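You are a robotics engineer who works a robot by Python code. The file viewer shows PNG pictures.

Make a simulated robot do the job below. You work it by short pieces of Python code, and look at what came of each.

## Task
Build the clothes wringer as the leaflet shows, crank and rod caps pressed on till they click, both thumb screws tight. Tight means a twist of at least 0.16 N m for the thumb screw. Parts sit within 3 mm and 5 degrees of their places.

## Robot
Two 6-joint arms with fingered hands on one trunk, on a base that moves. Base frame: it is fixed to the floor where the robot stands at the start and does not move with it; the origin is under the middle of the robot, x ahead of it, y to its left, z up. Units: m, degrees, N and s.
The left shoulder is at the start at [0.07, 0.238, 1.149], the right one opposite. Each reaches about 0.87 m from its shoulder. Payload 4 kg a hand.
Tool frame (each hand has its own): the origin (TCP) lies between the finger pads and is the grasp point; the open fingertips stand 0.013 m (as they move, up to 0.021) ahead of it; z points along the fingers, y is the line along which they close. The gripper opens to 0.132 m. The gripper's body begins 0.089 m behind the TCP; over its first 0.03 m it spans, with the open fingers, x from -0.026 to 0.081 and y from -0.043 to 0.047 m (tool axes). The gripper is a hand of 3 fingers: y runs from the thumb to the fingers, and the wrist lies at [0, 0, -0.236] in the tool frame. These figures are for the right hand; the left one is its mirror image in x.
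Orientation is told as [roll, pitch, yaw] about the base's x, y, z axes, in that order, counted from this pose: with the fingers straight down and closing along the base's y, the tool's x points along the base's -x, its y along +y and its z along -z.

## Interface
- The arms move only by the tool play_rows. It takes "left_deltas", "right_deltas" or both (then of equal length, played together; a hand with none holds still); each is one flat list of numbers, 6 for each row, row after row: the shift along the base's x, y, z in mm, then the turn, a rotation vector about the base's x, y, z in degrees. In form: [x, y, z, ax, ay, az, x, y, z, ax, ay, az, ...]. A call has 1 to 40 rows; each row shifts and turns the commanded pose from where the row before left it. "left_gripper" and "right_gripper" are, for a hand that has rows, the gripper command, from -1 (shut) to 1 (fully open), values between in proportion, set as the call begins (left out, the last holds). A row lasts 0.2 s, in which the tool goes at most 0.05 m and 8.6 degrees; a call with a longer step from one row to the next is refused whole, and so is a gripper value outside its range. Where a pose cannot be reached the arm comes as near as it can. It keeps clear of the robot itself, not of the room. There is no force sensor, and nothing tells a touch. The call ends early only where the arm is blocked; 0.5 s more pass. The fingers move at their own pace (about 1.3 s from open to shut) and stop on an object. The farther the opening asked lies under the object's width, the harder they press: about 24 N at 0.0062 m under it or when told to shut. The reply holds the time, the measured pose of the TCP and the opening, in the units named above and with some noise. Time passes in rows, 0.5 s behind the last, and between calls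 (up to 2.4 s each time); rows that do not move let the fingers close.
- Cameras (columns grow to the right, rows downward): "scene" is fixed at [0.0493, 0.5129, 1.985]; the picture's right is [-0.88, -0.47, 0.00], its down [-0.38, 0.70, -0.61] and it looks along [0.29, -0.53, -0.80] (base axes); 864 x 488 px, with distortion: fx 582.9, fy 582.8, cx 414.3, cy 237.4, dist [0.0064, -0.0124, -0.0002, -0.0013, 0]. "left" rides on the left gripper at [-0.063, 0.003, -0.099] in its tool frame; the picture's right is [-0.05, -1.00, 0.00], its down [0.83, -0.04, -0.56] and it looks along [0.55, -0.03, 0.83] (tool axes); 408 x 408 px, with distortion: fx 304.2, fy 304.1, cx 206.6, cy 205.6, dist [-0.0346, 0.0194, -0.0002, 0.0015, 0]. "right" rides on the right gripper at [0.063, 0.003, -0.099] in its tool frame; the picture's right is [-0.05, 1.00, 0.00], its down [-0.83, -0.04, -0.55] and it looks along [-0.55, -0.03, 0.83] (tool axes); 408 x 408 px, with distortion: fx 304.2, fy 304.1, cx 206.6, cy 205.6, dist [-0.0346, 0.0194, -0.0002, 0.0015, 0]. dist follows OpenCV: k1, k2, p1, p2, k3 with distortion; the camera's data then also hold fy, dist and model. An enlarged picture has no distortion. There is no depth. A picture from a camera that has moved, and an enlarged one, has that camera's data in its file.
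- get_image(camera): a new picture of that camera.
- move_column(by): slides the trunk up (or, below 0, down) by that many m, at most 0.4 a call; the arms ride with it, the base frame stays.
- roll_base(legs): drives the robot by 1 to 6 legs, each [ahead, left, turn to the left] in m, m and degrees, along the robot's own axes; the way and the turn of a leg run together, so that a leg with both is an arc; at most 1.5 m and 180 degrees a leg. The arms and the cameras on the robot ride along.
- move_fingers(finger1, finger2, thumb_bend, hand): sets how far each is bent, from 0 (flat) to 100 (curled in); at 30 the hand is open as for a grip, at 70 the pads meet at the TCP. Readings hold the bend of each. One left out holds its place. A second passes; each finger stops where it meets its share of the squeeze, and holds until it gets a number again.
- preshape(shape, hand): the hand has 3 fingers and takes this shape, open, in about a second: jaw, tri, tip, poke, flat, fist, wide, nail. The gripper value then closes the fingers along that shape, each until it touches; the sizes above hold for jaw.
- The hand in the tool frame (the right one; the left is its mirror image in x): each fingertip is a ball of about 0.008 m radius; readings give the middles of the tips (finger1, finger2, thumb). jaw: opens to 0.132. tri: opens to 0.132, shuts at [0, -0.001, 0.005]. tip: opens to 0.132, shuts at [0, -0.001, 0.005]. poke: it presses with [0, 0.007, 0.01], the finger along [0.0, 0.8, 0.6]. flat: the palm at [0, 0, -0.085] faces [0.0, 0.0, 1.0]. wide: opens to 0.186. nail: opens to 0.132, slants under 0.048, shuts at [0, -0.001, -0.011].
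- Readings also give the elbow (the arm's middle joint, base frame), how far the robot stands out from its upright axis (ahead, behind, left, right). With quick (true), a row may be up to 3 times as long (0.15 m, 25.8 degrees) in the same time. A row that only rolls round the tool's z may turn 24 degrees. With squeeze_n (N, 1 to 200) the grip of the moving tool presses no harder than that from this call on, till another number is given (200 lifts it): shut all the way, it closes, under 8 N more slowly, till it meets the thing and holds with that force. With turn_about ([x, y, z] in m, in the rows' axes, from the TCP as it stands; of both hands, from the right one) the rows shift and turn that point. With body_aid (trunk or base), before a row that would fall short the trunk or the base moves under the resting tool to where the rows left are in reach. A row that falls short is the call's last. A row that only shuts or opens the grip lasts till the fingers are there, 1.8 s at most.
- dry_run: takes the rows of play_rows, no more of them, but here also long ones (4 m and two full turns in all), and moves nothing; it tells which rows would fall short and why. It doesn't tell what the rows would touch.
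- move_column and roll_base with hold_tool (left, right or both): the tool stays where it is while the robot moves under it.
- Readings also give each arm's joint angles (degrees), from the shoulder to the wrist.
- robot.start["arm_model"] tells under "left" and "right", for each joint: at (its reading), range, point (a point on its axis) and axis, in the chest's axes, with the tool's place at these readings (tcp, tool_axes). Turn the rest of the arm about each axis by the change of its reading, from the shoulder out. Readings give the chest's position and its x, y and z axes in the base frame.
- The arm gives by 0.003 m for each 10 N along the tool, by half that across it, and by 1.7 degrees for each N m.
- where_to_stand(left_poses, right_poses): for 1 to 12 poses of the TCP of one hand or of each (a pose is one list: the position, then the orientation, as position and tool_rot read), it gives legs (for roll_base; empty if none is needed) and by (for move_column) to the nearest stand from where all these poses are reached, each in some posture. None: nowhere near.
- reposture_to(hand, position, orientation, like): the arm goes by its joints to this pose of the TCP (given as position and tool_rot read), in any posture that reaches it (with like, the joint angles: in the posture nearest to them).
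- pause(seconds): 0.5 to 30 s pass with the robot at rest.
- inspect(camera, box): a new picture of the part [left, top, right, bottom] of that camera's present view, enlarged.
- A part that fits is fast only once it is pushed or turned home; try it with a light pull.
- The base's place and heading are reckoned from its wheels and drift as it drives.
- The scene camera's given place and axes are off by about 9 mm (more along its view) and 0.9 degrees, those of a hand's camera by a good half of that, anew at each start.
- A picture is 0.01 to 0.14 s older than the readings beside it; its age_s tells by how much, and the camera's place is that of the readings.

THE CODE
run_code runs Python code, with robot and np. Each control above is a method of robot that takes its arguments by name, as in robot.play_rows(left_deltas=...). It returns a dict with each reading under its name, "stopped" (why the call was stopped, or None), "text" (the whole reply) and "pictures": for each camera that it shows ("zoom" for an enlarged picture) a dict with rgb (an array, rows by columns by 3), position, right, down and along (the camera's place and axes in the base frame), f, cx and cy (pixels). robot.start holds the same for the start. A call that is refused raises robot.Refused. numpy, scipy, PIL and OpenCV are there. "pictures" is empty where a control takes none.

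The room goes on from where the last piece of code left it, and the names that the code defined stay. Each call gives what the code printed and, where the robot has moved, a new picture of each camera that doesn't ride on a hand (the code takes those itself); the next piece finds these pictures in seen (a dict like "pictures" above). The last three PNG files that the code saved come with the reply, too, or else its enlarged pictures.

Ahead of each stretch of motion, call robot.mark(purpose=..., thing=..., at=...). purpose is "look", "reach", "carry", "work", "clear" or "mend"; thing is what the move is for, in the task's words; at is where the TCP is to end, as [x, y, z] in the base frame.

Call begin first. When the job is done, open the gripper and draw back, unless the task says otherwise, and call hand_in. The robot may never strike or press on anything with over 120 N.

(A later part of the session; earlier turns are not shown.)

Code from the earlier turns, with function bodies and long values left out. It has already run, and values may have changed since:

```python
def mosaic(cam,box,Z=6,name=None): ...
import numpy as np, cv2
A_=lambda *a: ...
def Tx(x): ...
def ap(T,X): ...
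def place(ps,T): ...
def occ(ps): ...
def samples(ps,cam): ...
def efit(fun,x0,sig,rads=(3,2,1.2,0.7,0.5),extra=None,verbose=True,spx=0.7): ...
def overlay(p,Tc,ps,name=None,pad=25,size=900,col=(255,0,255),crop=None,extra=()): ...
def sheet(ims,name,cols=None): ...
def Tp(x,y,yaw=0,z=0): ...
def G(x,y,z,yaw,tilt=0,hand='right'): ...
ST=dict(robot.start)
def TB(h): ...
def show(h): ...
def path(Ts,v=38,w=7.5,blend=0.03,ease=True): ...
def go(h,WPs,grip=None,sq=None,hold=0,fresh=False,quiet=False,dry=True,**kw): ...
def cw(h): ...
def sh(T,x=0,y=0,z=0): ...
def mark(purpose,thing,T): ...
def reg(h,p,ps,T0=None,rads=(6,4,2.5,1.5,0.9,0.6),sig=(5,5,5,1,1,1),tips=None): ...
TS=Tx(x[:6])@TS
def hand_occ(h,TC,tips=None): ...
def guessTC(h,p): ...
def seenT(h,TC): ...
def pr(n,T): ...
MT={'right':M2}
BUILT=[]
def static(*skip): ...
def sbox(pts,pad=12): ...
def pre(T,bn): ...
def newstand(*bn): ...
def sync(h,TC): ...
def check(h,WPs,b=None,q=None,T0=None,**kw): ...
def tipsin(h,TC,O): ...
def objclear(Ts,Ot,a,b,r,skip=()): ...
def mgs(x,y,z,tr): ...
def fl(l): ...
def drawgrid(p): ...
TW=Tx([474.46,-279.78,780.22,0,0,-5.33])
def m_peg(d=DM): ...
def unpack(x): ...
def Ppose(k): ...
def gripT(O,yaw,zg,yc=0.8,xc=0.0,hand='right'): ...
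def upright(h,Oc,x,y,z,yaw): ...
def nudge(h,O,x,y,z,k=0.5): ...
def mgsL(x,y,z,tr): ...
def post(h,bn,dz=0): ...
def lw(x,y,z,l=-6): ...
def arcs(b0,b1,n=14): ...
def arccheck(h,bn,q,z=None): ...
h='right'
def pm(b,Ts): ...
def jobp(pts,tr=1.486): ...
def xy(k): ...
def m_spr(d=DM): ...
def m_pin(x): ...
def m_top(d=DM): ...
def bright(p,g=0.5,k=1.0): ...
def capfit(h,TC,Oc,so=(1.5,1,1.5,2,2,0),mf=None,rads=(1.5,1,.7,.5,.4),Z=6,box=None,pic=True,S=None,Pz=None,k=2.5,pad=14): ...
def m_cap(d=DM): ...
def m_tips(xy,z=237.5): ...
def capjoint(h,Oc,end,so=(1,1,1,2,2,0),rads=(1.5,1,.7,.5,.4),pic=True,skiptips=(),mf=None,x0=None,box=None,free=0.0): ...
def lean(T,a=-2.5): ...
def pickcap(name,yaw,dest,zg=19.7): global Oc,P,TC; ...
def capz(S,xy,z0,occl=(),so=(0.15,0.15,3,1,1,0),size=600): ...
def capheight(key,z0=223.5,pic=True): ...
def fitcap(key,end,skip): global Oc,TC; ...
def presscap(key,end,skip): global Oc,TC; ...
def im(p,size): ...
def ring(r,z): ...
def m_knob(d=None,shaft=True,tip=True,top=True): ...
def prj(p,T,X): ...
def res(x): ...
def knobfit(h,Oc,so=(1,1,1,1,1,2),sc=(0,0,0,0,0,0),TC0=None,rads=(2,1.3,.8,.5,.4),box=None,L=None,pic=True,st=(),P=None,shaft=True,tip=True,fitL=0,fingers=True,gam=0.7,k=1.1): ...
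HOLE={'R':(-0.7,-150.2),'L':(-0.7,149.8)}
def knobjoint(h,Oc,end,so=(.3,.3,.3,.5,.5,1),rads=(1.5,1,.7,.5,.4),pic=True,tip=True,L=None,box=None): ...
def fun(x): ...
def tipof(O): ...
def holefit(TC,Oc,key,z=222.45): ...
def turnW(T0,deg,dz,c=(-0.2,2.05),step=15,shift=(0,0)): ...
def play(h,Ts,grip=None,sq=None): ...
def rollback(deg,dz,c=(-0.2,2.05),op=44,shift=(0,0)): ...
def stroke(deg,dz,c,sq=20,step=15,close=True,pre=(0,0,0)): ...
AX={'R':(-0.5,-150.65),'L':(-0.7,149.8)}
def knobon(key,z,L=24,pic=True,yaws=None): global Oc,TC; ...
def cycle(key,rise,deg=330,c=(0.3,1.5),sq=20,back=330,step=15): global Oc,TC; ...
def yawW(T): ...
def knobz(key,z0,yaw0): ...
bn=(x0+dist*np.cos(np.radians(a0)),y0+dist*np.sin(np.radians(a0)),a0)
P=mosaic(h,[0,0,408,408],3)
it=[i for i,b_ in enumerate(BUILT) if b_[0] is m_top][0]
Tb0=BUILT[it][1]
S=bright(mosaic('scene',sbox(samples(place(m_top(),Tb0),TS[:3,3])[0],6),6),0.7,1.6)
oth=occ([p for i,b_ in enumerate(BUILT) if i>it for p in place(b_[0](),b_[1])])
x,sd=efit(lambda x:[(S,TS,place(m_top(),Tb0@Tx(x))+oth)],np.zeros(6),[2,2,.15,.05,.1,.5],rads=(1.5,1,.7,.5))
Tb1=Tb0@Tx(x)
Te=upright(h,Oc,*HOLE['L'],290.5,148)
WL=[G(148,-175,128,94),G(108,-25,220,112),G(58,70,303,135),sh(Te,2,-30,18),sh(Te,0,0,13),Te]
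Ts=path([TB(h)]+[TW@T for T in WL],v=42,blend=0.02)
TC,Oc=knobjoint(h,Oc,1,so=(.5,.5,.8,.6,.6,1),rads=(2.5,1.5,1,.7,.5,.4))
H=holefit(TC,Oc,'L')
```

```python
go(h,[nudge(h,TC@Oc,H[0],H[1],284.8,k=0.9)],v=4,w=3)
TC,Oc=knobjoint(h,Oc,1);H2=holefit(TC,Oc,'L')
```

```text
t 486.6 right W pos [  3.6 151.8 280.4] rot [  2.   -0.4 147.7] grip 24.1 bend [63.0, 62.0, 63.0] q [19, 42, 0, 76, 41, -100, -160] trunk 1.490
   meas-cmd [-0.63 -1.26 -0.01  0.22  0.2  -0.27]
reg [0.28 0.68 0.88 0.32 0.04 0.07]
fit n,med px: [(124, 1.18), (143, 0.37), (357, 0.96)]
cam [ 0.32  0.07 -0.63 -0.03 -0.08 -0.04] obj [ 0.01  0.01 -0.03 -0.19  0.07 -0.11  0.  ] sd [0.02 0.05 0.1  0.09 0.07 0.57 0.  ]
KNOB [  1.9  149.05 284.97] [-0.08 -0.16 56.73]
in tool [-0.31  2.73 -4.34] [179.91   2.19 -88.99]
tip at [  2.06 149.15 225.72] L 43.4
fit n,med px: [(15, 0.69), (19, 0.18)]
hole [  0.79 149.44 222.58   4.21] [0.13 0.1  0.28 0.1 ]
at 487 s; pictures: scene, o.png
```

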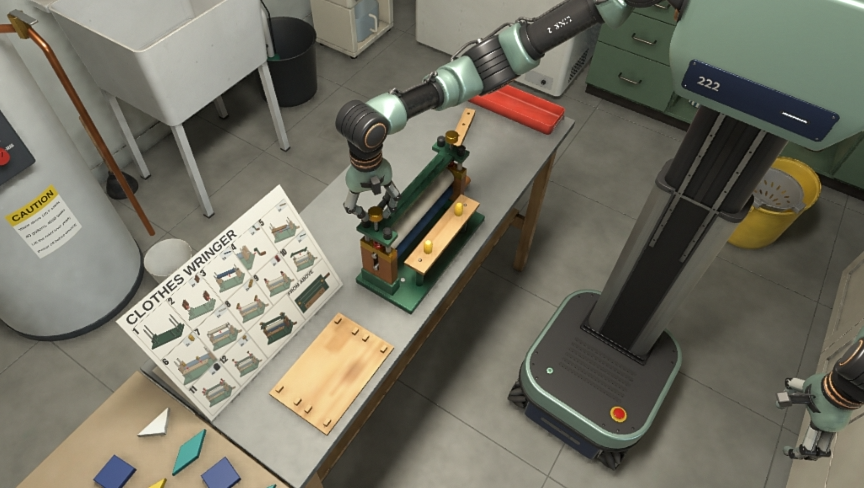

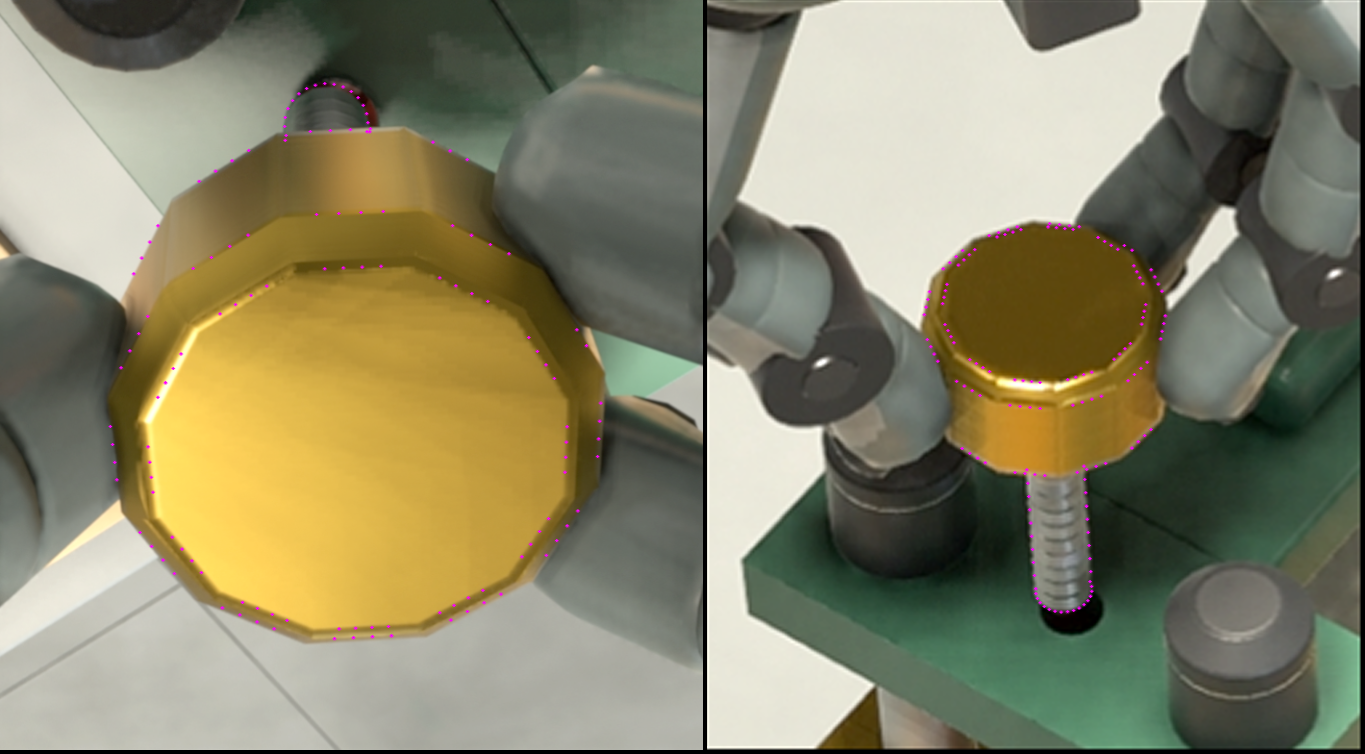

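```python
go(h,[sh(cw(h),-1.4,0.3,-1.2)],v=3)
TC,Oc=knobjoint(h,Oc,1);t=tipof(TC@Oc);print(t)
dx,dy=0.55-t[0],149.5-t[1];print(dx,dy)
if np.hypot(dx,dy)<1.0 and t[2]>222.8:
    Tb=cw(h);go(h,[sh(Tb,dx*0.7,dy*0.7,-0.6),sh(Tb,dx*0.7,dy*0.7,222.5-t[2]-3.8)],v=2.2,blend=0.0005)
    TC,Oc=knobjoint(h,Oc,1,tip=False,L=38);print(tipof(TC@Oc))
```

```text
t 487.4 right W pos [  2.  152.  277.6] rot [  2.1  -0.2 147.7] grip 24.1 bend [63.0, 62.0, 63.0] q [19, 42, 0, 76, 40, -100, -160] trunk 1.490
   meas-cmd [-0.85 -1.4  -1.61  0.02  0.08 -0.27]
reg [ 0.07  1.24 -0.03  0.13  0.03 -0.05]
fit n,med px: [(124, 1.15), (137, 0.42), (375, 0.8)]
cam [ 0.19  0.22 -0.43 -0.01 -0.03 -0.1 ] obj [ 0.01  0.03 -0.04  0.    0.02  0.01  0.  ] sd [0.02 0.05 0.1  0.08 0.08 0.57 0.  ]
KNOB [ -0.03 149.62 283.52] [ 0.05 -0.16 56.88]
in tool [-0.35  2.73 -4.3 ] [179.91   2.18 -89.  ]
tip at [  0.02 149.79 224.27] L 43.4
[  0.0176 149.7891 224.274 ]
0.5323586545600174 -0.2891441596467814
t 488.4 right W pos [  2.9 151.9 277. ] rot [  1.9  -0.3 147.8] grip 24.1 bend [63.0, 62.0, 63.0] q [19, 42, 0, 76, 40, -100, -161] trunk 1.490
   meas-cmd [-0.31 -1.32  3.36  0.25  0.06 -0.17]
reg [ 0.83  0.77  0.36  0.03 -0.03 -0.09]
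fit n,med px: [(111, 0.94), (120, 0.44), (366, 0.78)]
cam [-0.04  0.01 -0.12  0.   -0.01  0.02] obj [ 0.16  0.05  0.26 -0.56  0.51 -0.16  0.  ] sd [0.03 0.05 0.1  0.17 0.19 0.56 0.  ]
KNOB [  0.24 149.82 281.64] [-0.44  0.18 56.74]
in tool [-0.39  2.57 -4.57] [179.36   1.66 -88.83]
tip at [  0.49 149.45 227.79] L 38.0
[  0.5152 149.41   222.3882]
at 488 s; pictures: scene, o.png
```

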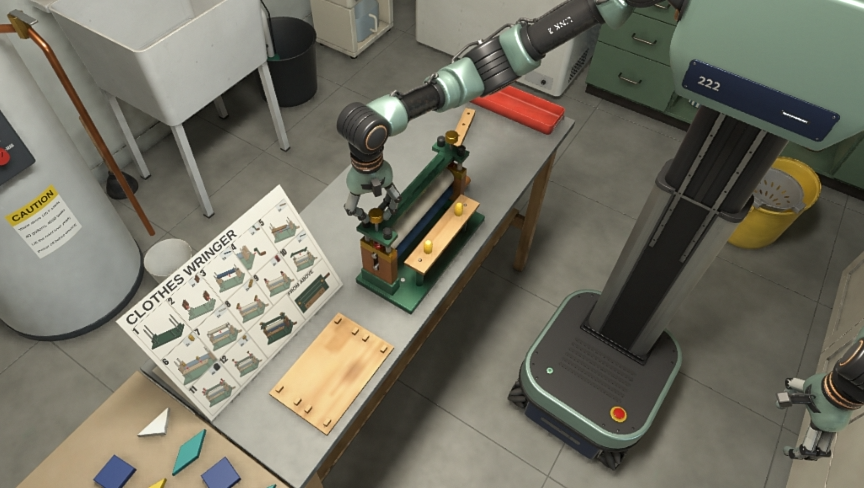

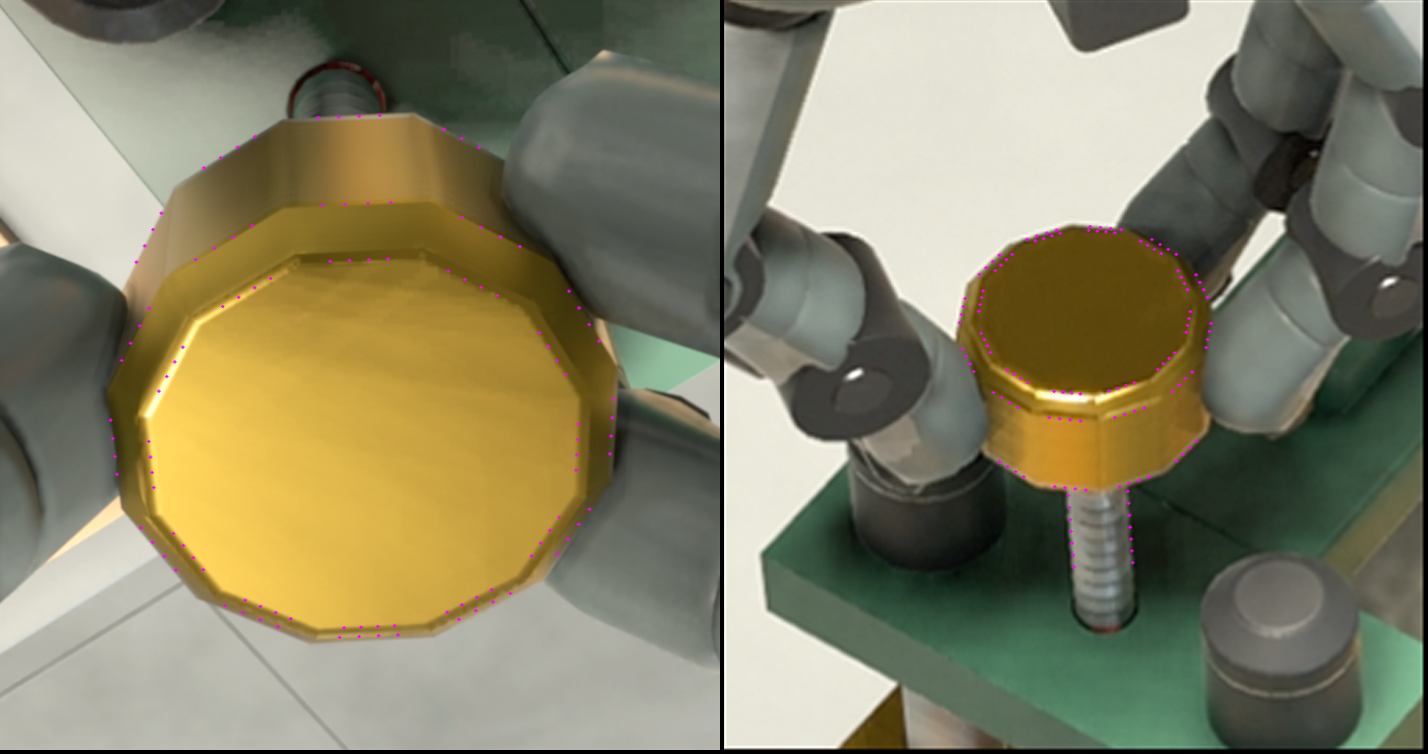

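```python
mark('work','thumb screw',sh(cw(h),z=-10))
T0=cw(h);Wt=turnW(T0,326,-2.0,c=(-0.2,2.45),step=326/44)
Wt=Wt[:8]+Wt[9:-1:2]+[Wt[-1]]
try: play(h,Wt,grip=0,sq=20)
except robot.Refused as e:
    print('refused',str(e)[:200]);play(h,turnW(T0,326,-2.0,c=(-0.2,2.45),step=8.3),grip=0,sq=20)
print(ST['right_fingertips'])
ZK=[281.65];z=knobon('L',278.95,L=33);ZK.append(z)
```

```text
t 494.1 right W pos [  2.1 152.5 275.5] rot [   1.8   -0.1 -178.4] grip 24.2 bend [63.0, 63.0, 63.0] q [19, 40, 0, 76, 38, -100, 166] trunk 1.490
   meas-cmd [ 0.29 -1.21  3.86  0.28 -0.01 -0.37]
[[0.0125, 0.0194, 0.0043], [-0.0118, 0.0214, 0.0049], [0.0002, -0.019, 0.004]]
search [ 3.5  1.5 -3.  -3. ]
fit n,med px: [(95, 1.8), (112, 0.88), (264, 0.86)]
cam [-0.13 -0.48  1.27  0.07 -0.04 -0.03] obj [ 0.45  0.17  1.04 -0.08  0.1  -0.12  0.  ] sd [0.06 0.03 0.13 0.21 0.17 0.77 0.  ]
KNOB [  0.74 149.9  278.6 ] [-0.02  0.03  1.38]
in tool [ 0.24  2.7  -6.58] [-178.34    0.12    0.86]
tip at [  0.72 149.88 229.75] L 33.0
at 494 s; pictures: scene, o.png
```

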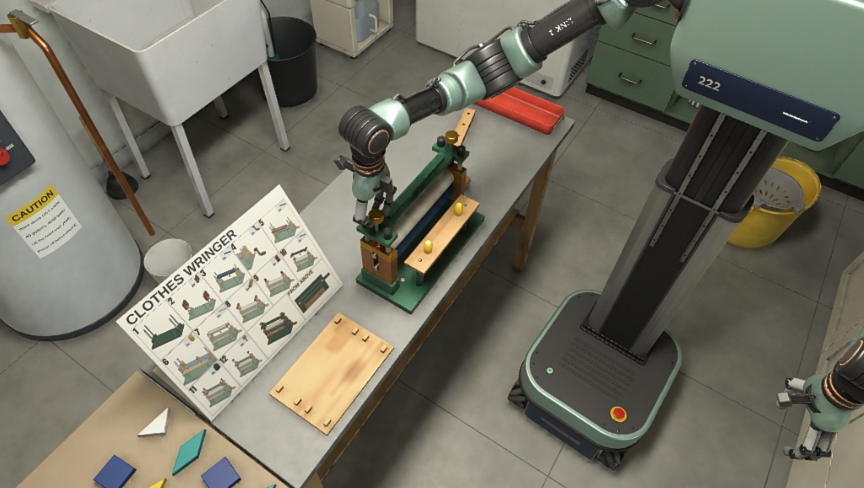

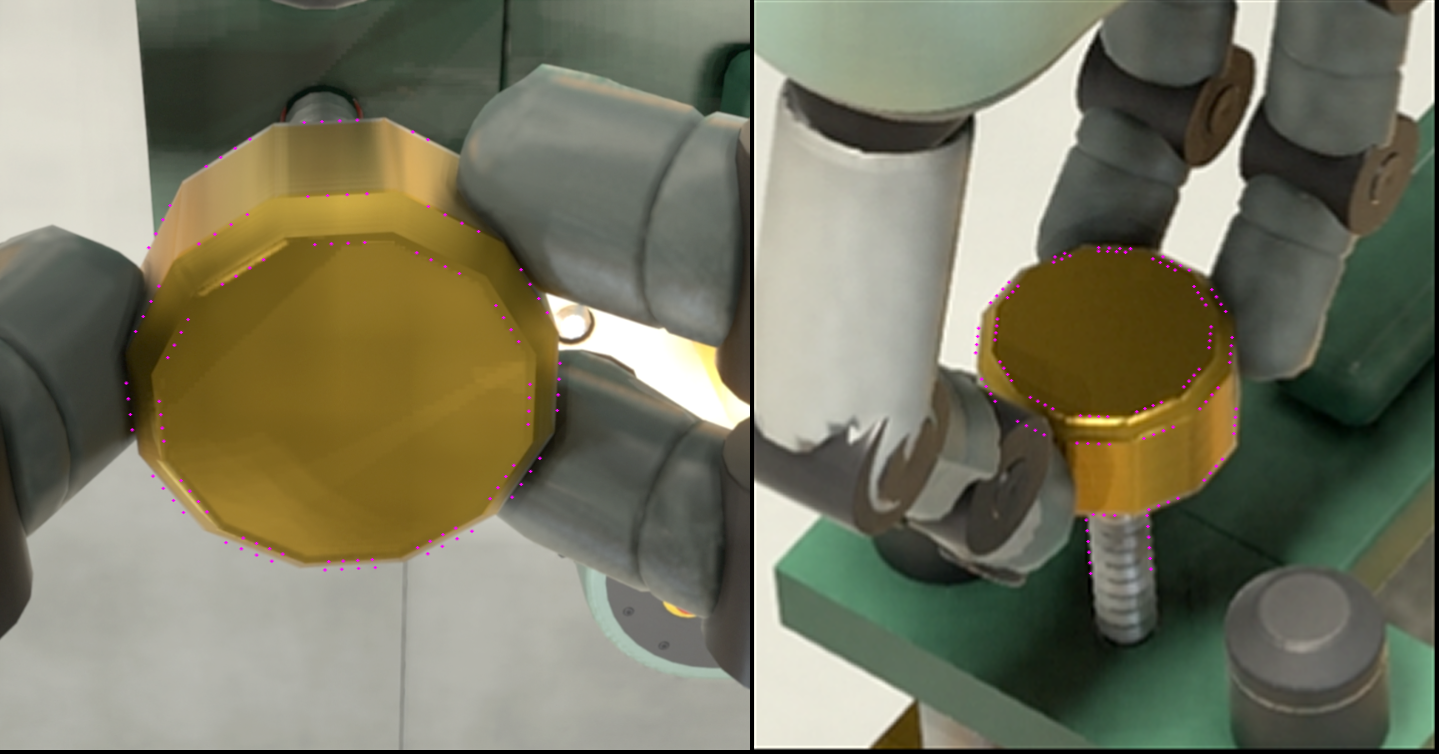

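```python
ZK[-1]=278.9
def cycle(key,rise,deg=330,c=(0.1,1.9),sq=20,back=330,step=15,ztool=-4.3):
    global TC,Oc
    rollback(back,rise,c=c)
    z0=knobon(key,ZK[-1],L=ZK[-1]-246,pic=False)
    print(tipsin(h,TC,TC@Oc));cc=(MT[h]@Oc)[:3,3]*1e3
    assert abs(cc[0])<3 and abs(cc[1]-1.8)<3 and -7.5<cc[2]<-0.5
    d=seenT(h,TC)[:3,:3]@A_(cc[0]-c[0],cc[1]-c[1],cc[2]-ztool)*0.6;print('trim',np.round(d,1))
    dz=-3.0*deg/360
    stroke(deg,dz,c,sq=sq,step=step,pre=tuple(d));print(ST['right_fingertips'])
    z1=knobon(key,z0+dz,L=z0+dz-246);print('descent %.2f'%(z0-z1));ZK.append(z0+dz if abs(z0+dz-z1)<0.8 else z1)
cycle('L',4.0)
```

```text
t 498.1 right W pos [  2.4 153.2 275.9] rot [  2.1  -0.3 152. ] grip 44.1 bend [57.0, 57.0, 57.0] q [19, 41, 0, 75, 40, -100, -165] trunk 1.490
   meas-cmd [-0.43 -0.28  0.26  0.07  0.17  0.03]
search [3.8 1.5 0.  6. ]
fit n,med px: [(117, 1.05), (131, 0.47), (322, 0.63)]
cam [ 0.07  0.3   0.01 -0.02 -0.    0.02] obj [ 0.07  0.13 -0.23 -0.37 -0.13 -0.88  0.  ] sd [0.05 0.03 0.1  0.17 0.16 0.62 0.  ]
KNOB [  0.28 149.78 278.86] [-0.36 -0.1   0.6 ]
in tool [-0.04  3.48 -2.86] [-178.66    1.37  -28.43]
tip at [  0.37 149.48 230.11] L 32.9
[[ -2.1 -29.4  -6.8]
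 [-23.4 -18.7  -7.2]
 [ 16.1  29.8  -7.6]]
trim [-0.5 -0.8 -0.8]
t 503.7 right W pos [ -0.2 152.9 271.3] rot [   2.    -0.4 -178.4] grip 24.7 bend [63.0, 63.0, 63.0] q [19, 40, 0, 76, 38, -100, 166] trunk 1.489
   meas-cmd [-1.42  0.03 -0.76  0.07  0.28 -0.37]
[[0.0121, 0.0188, 0.0045], [-0.0115, 0.0189, 0.0054], [-0.0002, -0.0197, 0.0034]]
search [  3.3   9.  -18.   -3. ]
fit n,med px: [(95, 1.38), (91, 1.26), (248, 0.97)]
cam [-1.04 -0.73  0.97 -0.01 -0.07 -0.  ] obj [ 0.67 -0.22  1.42  0.21  0.06 -0.84  0.  ] sd [0.06 0.03 0.12 0.21 0.17 0.73 0.  ]
KNOB [  1.24 150.57 276.29] [0.27 0.06 8.12]
in tool [ 2.01  2.55 -6.87] [-177.98    0.79   -6.16]
tip at [  1.16 150.77 230.33] L 30.1
descent 2.57
at 504 s; pictures: scene, n.png, o.png
```

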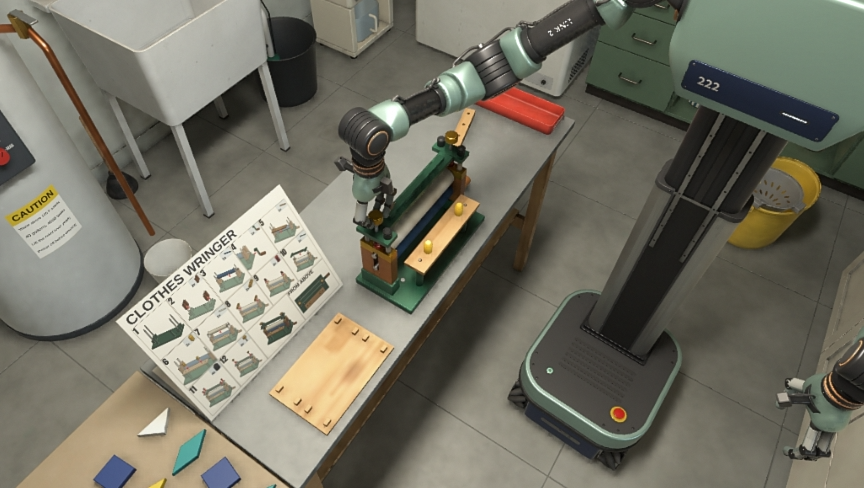

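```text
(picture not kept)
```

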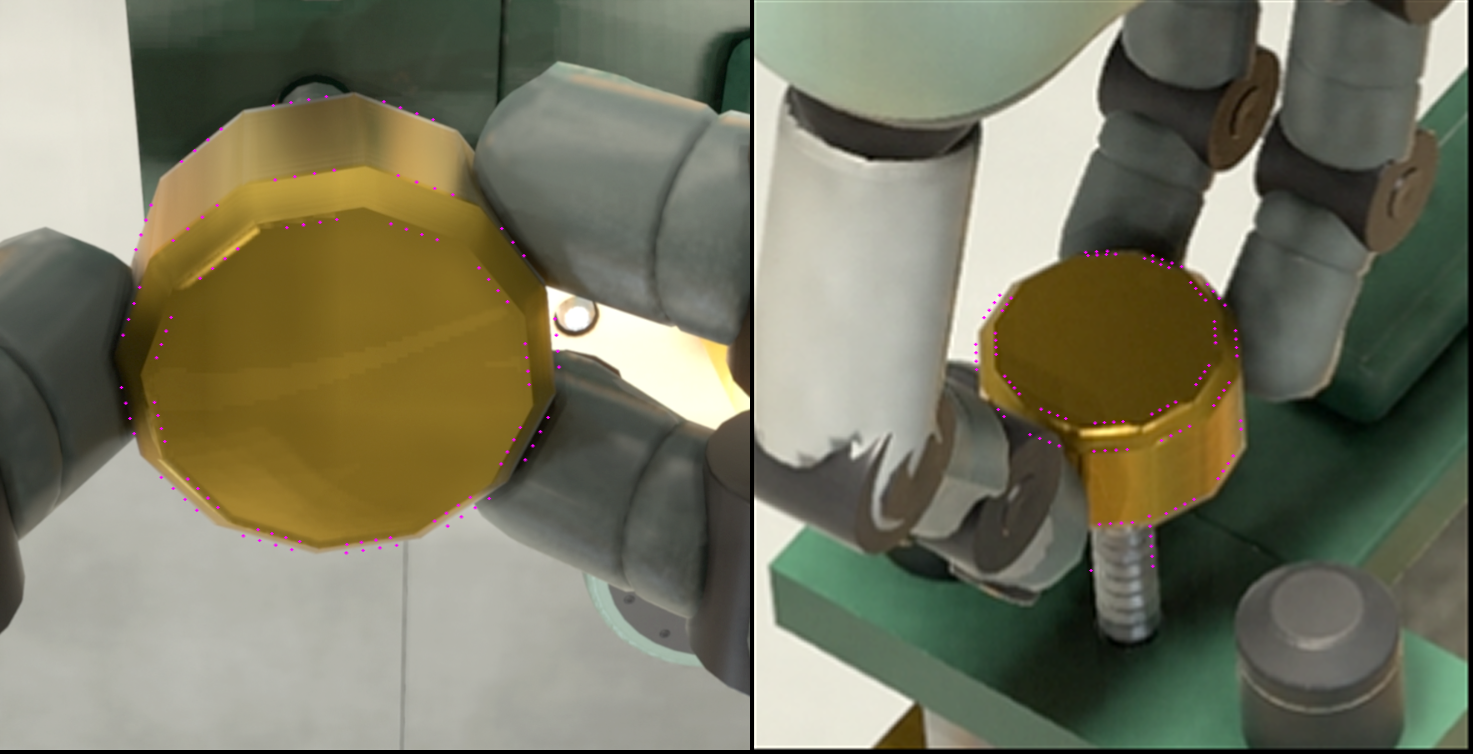

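```python
cycle('L',0.5)
```

```text
t 508.5 right W pos [  1.7 152.1 273.5] rot [  2.1  -0.4 152. ] grip 43.7 bend [57.0, 57.0, 57.0] q [19, 41, 0, 75, 40, -99, -165] trunk 1.489
   meas-cmd [-0.6  -0.62  0.94  0.11  0.26  0.03]
search [ 3.6  7.5 -9.  12. ]
fit n,med px: [(117, 0.76), (129, 0.58), (343, 0.82)]
cam [-0.58  0.76  0.22  0.03 -0.02  0.03] obj [ 0.2   0.1  -0.1  -0.38 -0.03  0.27  0.  ] sd [0.04 0.03 0.1  0.16 0.15 0.6  0.  ]
KNOB [  0.4  150.57 276.21] [-0.41 -0.05  7.74]
in tool [-0.3   0.83 -3.55] [-178.99    1.34  -36.12]
tip at [  0.48 150.25 230.25] L 30.1
[[ -6.7 -31.1  -8. ]
 [-27.1 -17.3  -8. ]
 [ 18.8  25.4  -8.6]]
trim [ 0.1  0.7 -0.5]
t 515.3 right W pos [  1.3 154.2 268.8] rot [   2.3   -0.4 -178. ] grip 24.5 bend [63.0, 63.0, 63.0] q [19, 40, 0, 75, 38, -100, 165] trunk 1.489
   meas-cmd [ 0.    0.59 -0.54 -0.23  0.27  0.03]
[[0.0125, 0.0207, 0.0051], [-0.0117, 0.0202, 0.0048], [0.0, -0.0205, 0.0031]]
search [  3.   6. -18.   6.]
fit n,med px: [(93, 1.25), (104, 0.73), (266, 1.05)]
cam [-1.07 -0.53  1.56  0.   -0.04  0.01] obj [ 0.82 -0.12  1.19  0.03 -0.1   1.29  0.  ] sd [0.06 0.03 0.12 0.21 0.17 0.71 0.  ]
KNOB [  0.9  150.61 273.01] [ 0.06 -0.11  7.26]
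in tool [ 1.07  2.49 -4.79] [-177.89    0.77   -5.19]
tip at [  0.98 150.66 229.7 ] L 27.5
descent 3.20
at 515 s; pictures: scene, n.png, o.png
```

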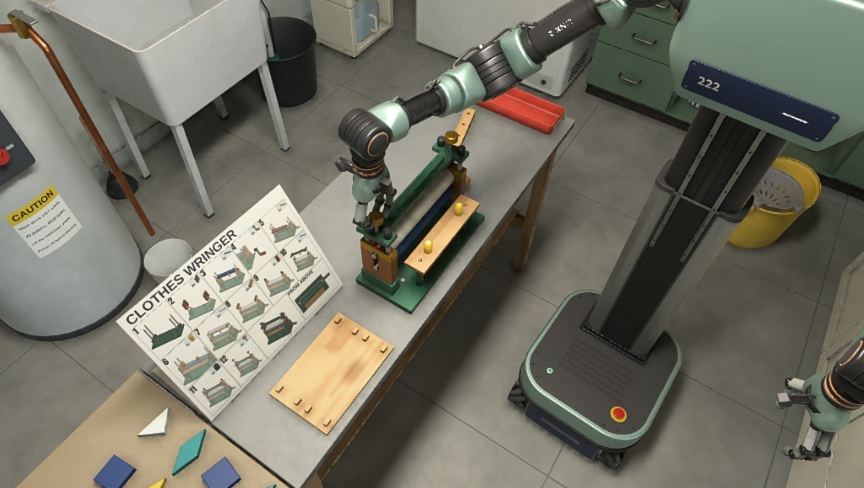

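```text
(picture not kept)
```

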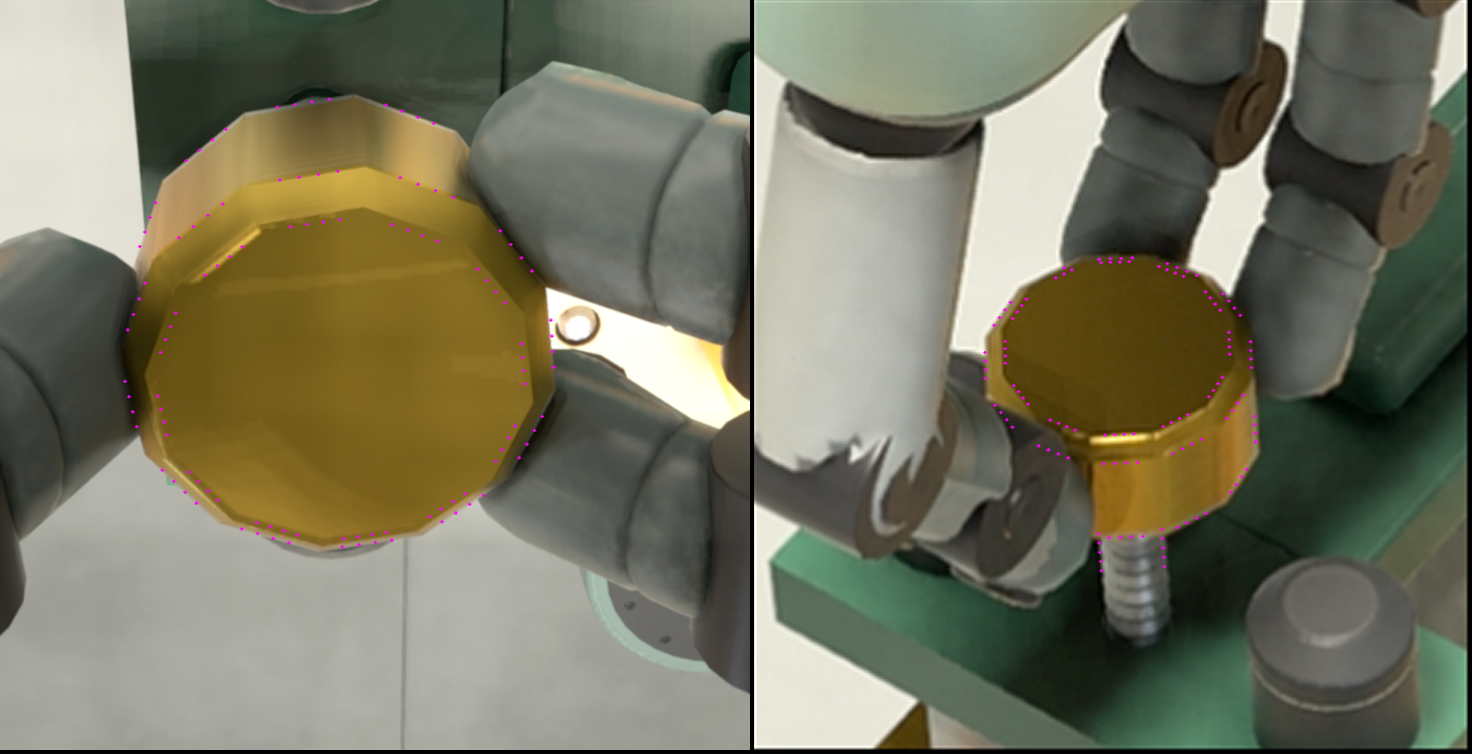

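```python
AX['L']=(0.5,150.4)
cycle('L',0.0)
```

```text
t 520.7 right W pos [  2.8 152.9 271.6] rot [  2.3  -0.3 151.8] grip 43.3 bend [57.0, 57.0, 57.0] q [20, 41, 0, 74, 39, -99, -165] trunk 1.490
   meas-cmd [ 0.46 -0.49  2.26 -0.11  0.26 -0.17]
search [3.6 9.  0.  6. ]
fit n,med px: [(118, 0.69), (129, 0.55), (335, 0.76)]
cam [ 0.03  0.42  0.22  0.01  0.01 -0.  ] obj [ 0.33 -0.04  0.05 -0.37 -0.06 -0.54  0.  ] sd [0.04 0.04 0.1  0.16 0.15 0.62 0.  ]
KNOB [  0.42 150.6  273.55] [-0.39 -0.06  8.47]
in tool [-0.32  2.01 -2.96] [-178.64    1.46  -36.57]
tip at [  0.51 150.32 230.25] L 27.5
[[ -6.3 -30.1  -6.9]
 [-26.  -15.6  -6.5]
 [ 19.5  26.5  -8.6]]
trim [-0.3  0.  -0.8]
t 527.3 right W pos [  0.9 152.5 265.8] rot [   2.2   -0.4 -177.9] grip 24.3 bend [63.0, 63.0, 63.0] q [19, 40, 0, 74, 37, -99, 165] trunk 1.489
   meas-cmd [-0.19 -1.08  0.01 -0.13  0.28  0.13]
[[0.0132, 0.0197, 0.0054], [-0.0122, 0.0191, 0.0055], [0.0005, -0.02, 0.0047]]
search [  3.1   9.  -12.    3. ]
fit n,med px: [(100, 1.19), (70, 1.35), (268, 0.75)]
cam [-0.66  0.41  0.36  0.07 -0.03 -0.03] obj [ 1.05 -0.25  1.96  0.17  0.    1.57  0.  ] sd [0.06 0.03 0.11 0.2  0.16 0.71 0.  ]
KNOB [  1.14 151.02 272.61] [ 0.2  -0.07 10.58]
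in tool [ 1.67  2.27 -6.86] [-177.89    0.74   -7.57]
tip at [  1.17 151.17 231.96] L 24.8
descent 0.94
at 527 s; pictures: scene, n.png, o.png
```

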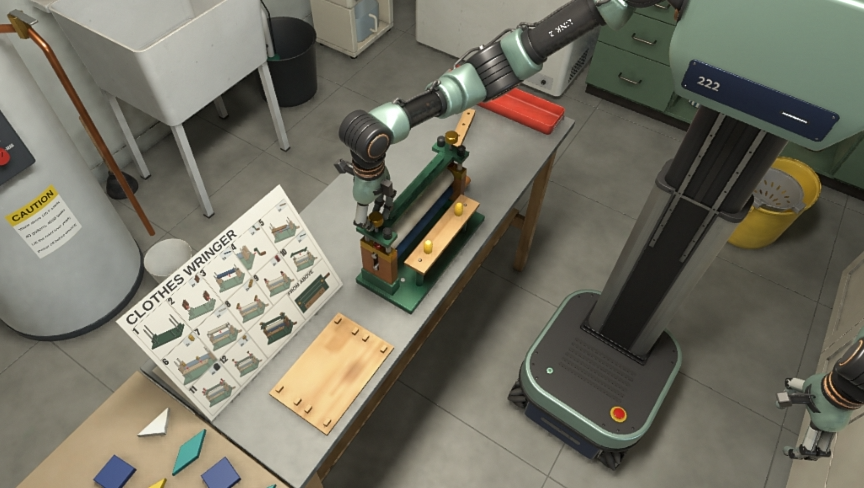

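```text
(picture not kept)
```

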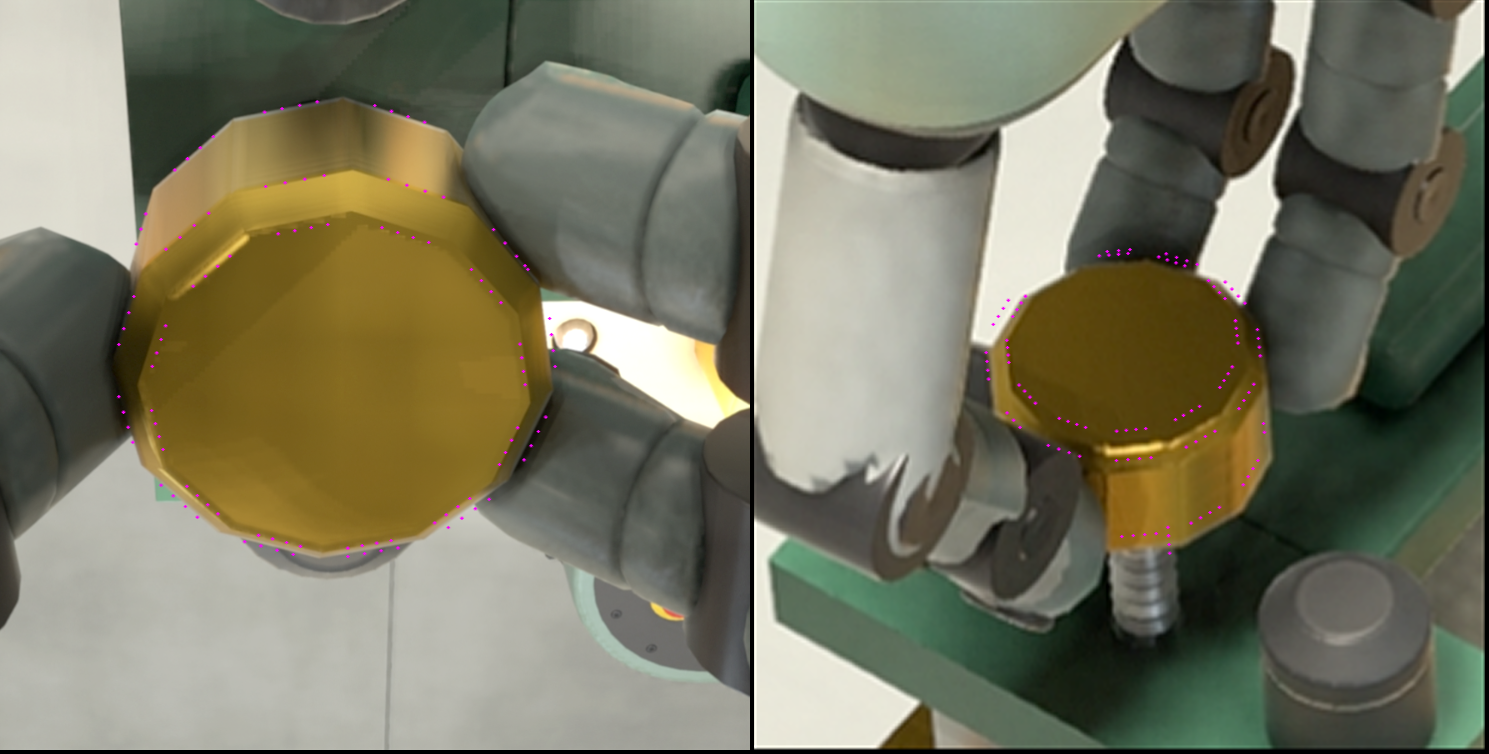

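```python
ZK[-1]=270.8
rollback(277.6,-0.5,c=(0.1,1.9))
z0=knobon('L',270.8,L=24);print(tipsin(h,TC,TC@Oc))
```

```text
t 531.6 right W pos [  3.7 151.2 266.6] rot [ 2.1 -0.1 99.6] grip 44.1 bend [57.0, 57.0, 56.0] q [18, 42, 0, 75, 42, -97, -113] trunk 1.489
   meas-cmd [ 0.43 -0.71  1.31 -0.02  0.02  0.03]
search [ 4.2 10.5  0.  15. ]
fit n,med px: [(117, 0.94), (122, 0.48), (262, 0.74)]
cam [-0.13  0.87  0.16 -0.    0.02 -0.  ] obj [-0.08 -0.06 -0.41 -0.16 -0.03 -0.36  0.  ] sd [0.02 0.05 0.1  0.14 0.16 0.59 0.  ]
KNOB [  0.45 151.15 270.75] [-0.15 -0.01 10.15]
in tool [ 0.32  2.4  -4.55] [179.78   1.89 -90.58]
tip at [  0.48 151.04 230.9 ] L 24.0
[[-28.2 -11.3  -9.2]
 [-28.3  12.7  -8.5]
 [ 33.1  -0.4  -9.7]]
at 532 s; pictures: scene, o.png
```

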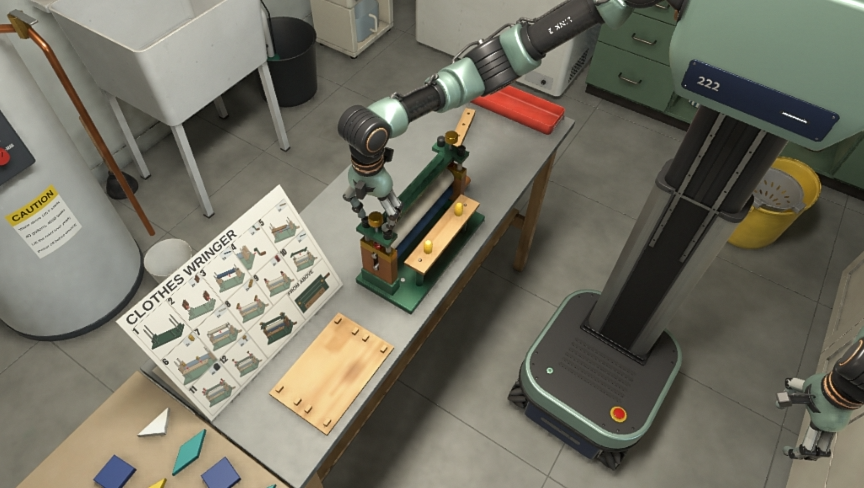

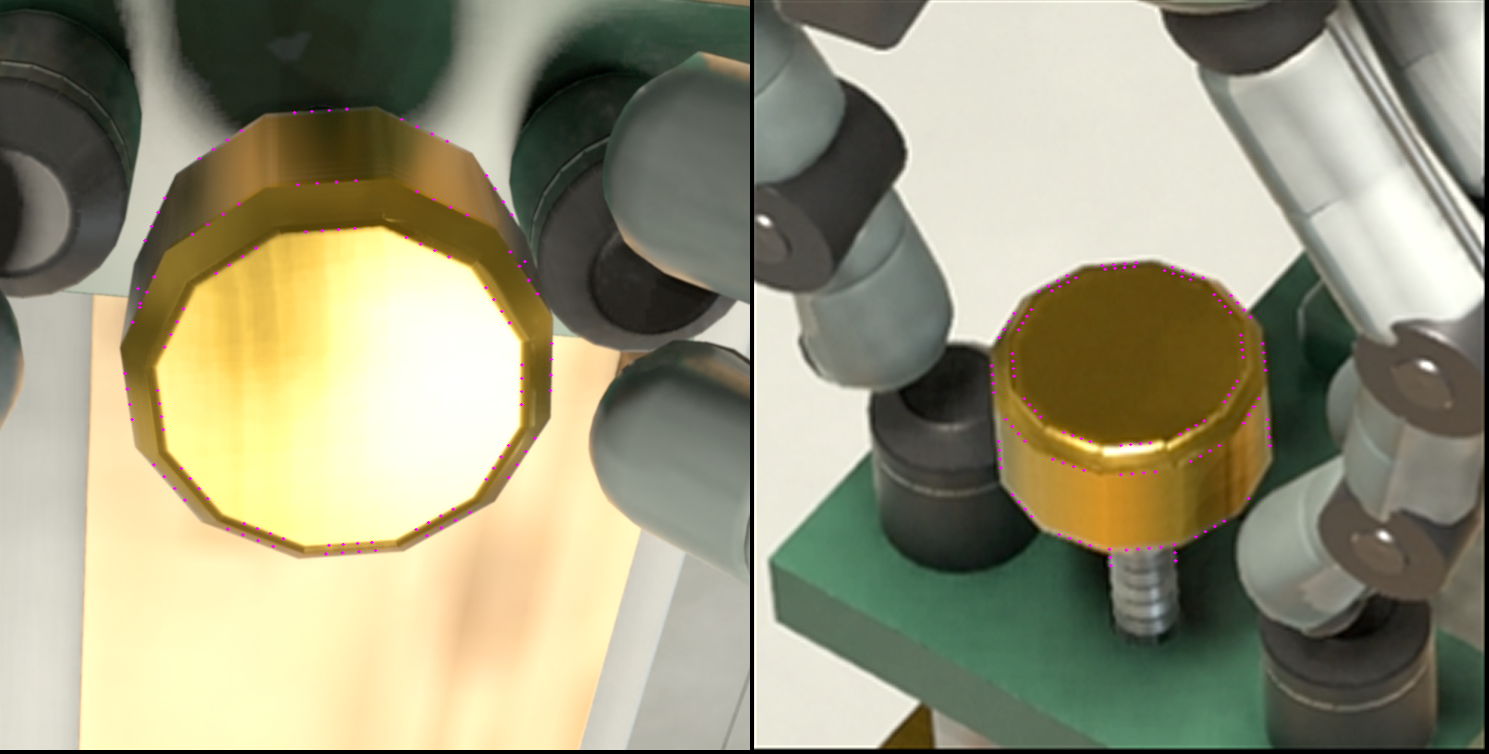

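```python
AX['L']=(0.5,150.8)
A0=(TC.copy(),Oc.copy());T0=cw(h)
angs=np.r_[7,np.arange(19,116,12),123,129,134,139,143,147]
Wt=[turnW(T0,a,-3.0*min(a,135)/360,c=(0.1,2.0),step=400)[-1] for a in angs]
play(h,[T0]*3+Wt,grip=0,sq=24);print(ST['right_fingertips'])
z=knobon('L',269.7,L=23);A1=(TC.copy(),Oc.copy())
def inyaw(Oc): return yawW(MT[h]@Oc)
print('in-hand turn (mod 30)',(inyaw(A1[1])-inyaw(A0[1])+15)%30-15,'hand turned',(yawW(seenT(h,A1[0]))-yawW(seenT(h,A0[0]))+360)%360-360,'knob yaw',yawW(TC@Oc)%30)
```

```text
t 536.9 right W pos [ -1.4 150.9 264.8] rot [  1.8  -0.  -46.7] grip 24.9 bend [64.0, 63.0, 62.0] q [14, 42, 0, 80, 40, -96, 37] trunk 1.490
   meas-cmd [-0.98  0.95  0.64 -0.1   0.28  0.73]
[[0.0112, 0.0179, 0.0054], [-0.0118, 0.0203, 0.0052], [0.0009, -0.0201, 0.0033]]
search [ 3.6 28.5 -3.  18. ]
fit n,med px: [(106, 1.01), (110, 1.02), (467, 0.66)]
cam [-0.22  1.26 -0.02 -0.    0.    0.03] obj [-0.41  0.47  0.81  0.48 -0.27 -1.64  0.  ] sd [0.03 0.06 0.12 0.16 0.18 0.66 0.  ]
KNOB [  0.4  150.08 271.22] [ 0.49 -0.28 26.83]
in tool [-0.28  1.53 -5.86] [179.97  -1.42 106.74]
tip at [  0.42 150.46 232.37] L 23.0
in-hand turn (mod 30) -12.68556170670206 hand turned -146.01058364540552 knob yaw 26.83068763166077
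at 537 s; pictures: scene, o.png
```

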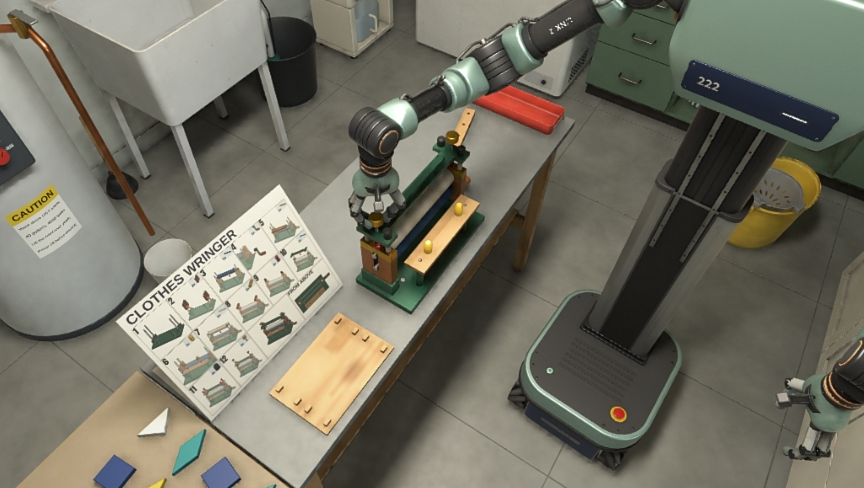

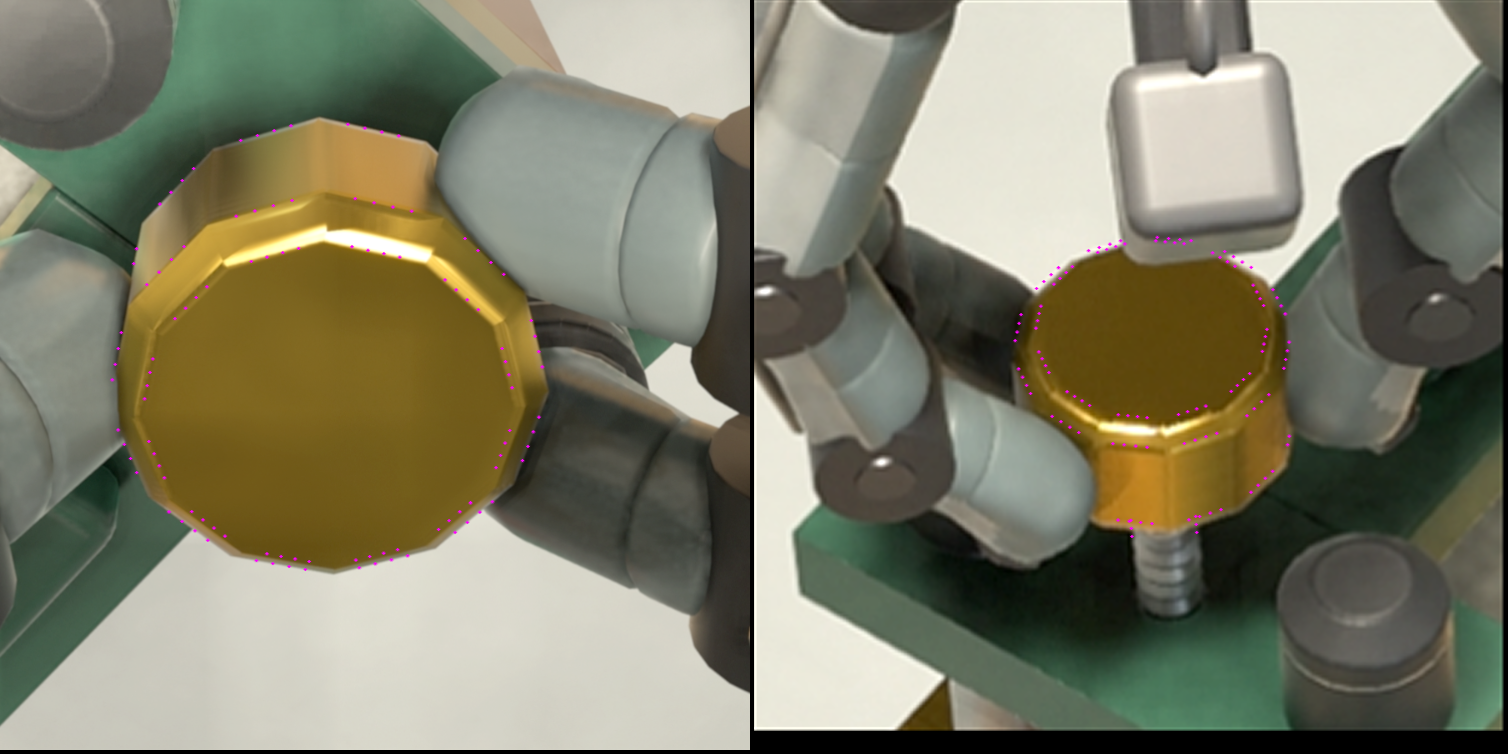

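```python
T0=cw(h)
play(h,turnW(T0,9,0,c=(0.1,2.0),step=3),grip=0,sq=24);print(ST['right_fingertips'])
z=knobon('L',269.7,L=23);A2=(TC.copy(),Oc.copy())
print('in-hand turn (mod 30)',(inyaw(A2[1])-inyaw(A1[1])+15)%30-15,'hand turned',(yawW(seenT(h,A2[0]))-yawW(seenT(h,A1[0]))+180)%360-180,'knob yaw',yawW(TC@Oc)%30)
```

```text
t 537.9 right W pos [ -3.2 153.3 265.3] rot [  2.    0.  -55.6] grip 25.1 bend [65.0, 62.0, 62.0] q [15, 42, 0, 80, 39, -96, 46] trunk 1.491
   meas-cmd [-2.57  3.05  1.14  0.05  0.13  0.83]
[[0.0118, 0.0154, 0.0035], [-0.0122, 0.0211, 0.005], [0.0009, -0.0201, 0.0033]]
search [ 3.5 27.  -3.  18. ]
fit n,med px: [(98, 0.98), (104, 1.17), (540, 0.69)]
cam [-0.22  1.25  0.05  0.02  0.01 -0.  ] obj [-0.28  0.3   0.72  0.38 -0.14 -0.22  0.  ] sd [0.03 0.07 0.13 0.17 0.19 0.7  0.  ]
KNOB [  0.47 149.94 271.05] [ 0.4  -0.14 26.78]
in tool [-2.3   1.98 -5.85] [-179.65   -1.92   98.24]
tip at [  0.43 150.23 232.21] L 23.0
in-hand turn (mod 30) -8.491989414887442 hand turned -8.538116997214473 knob yaw 26.784734524558672
at 538 s; pictures: scene, o.png
```

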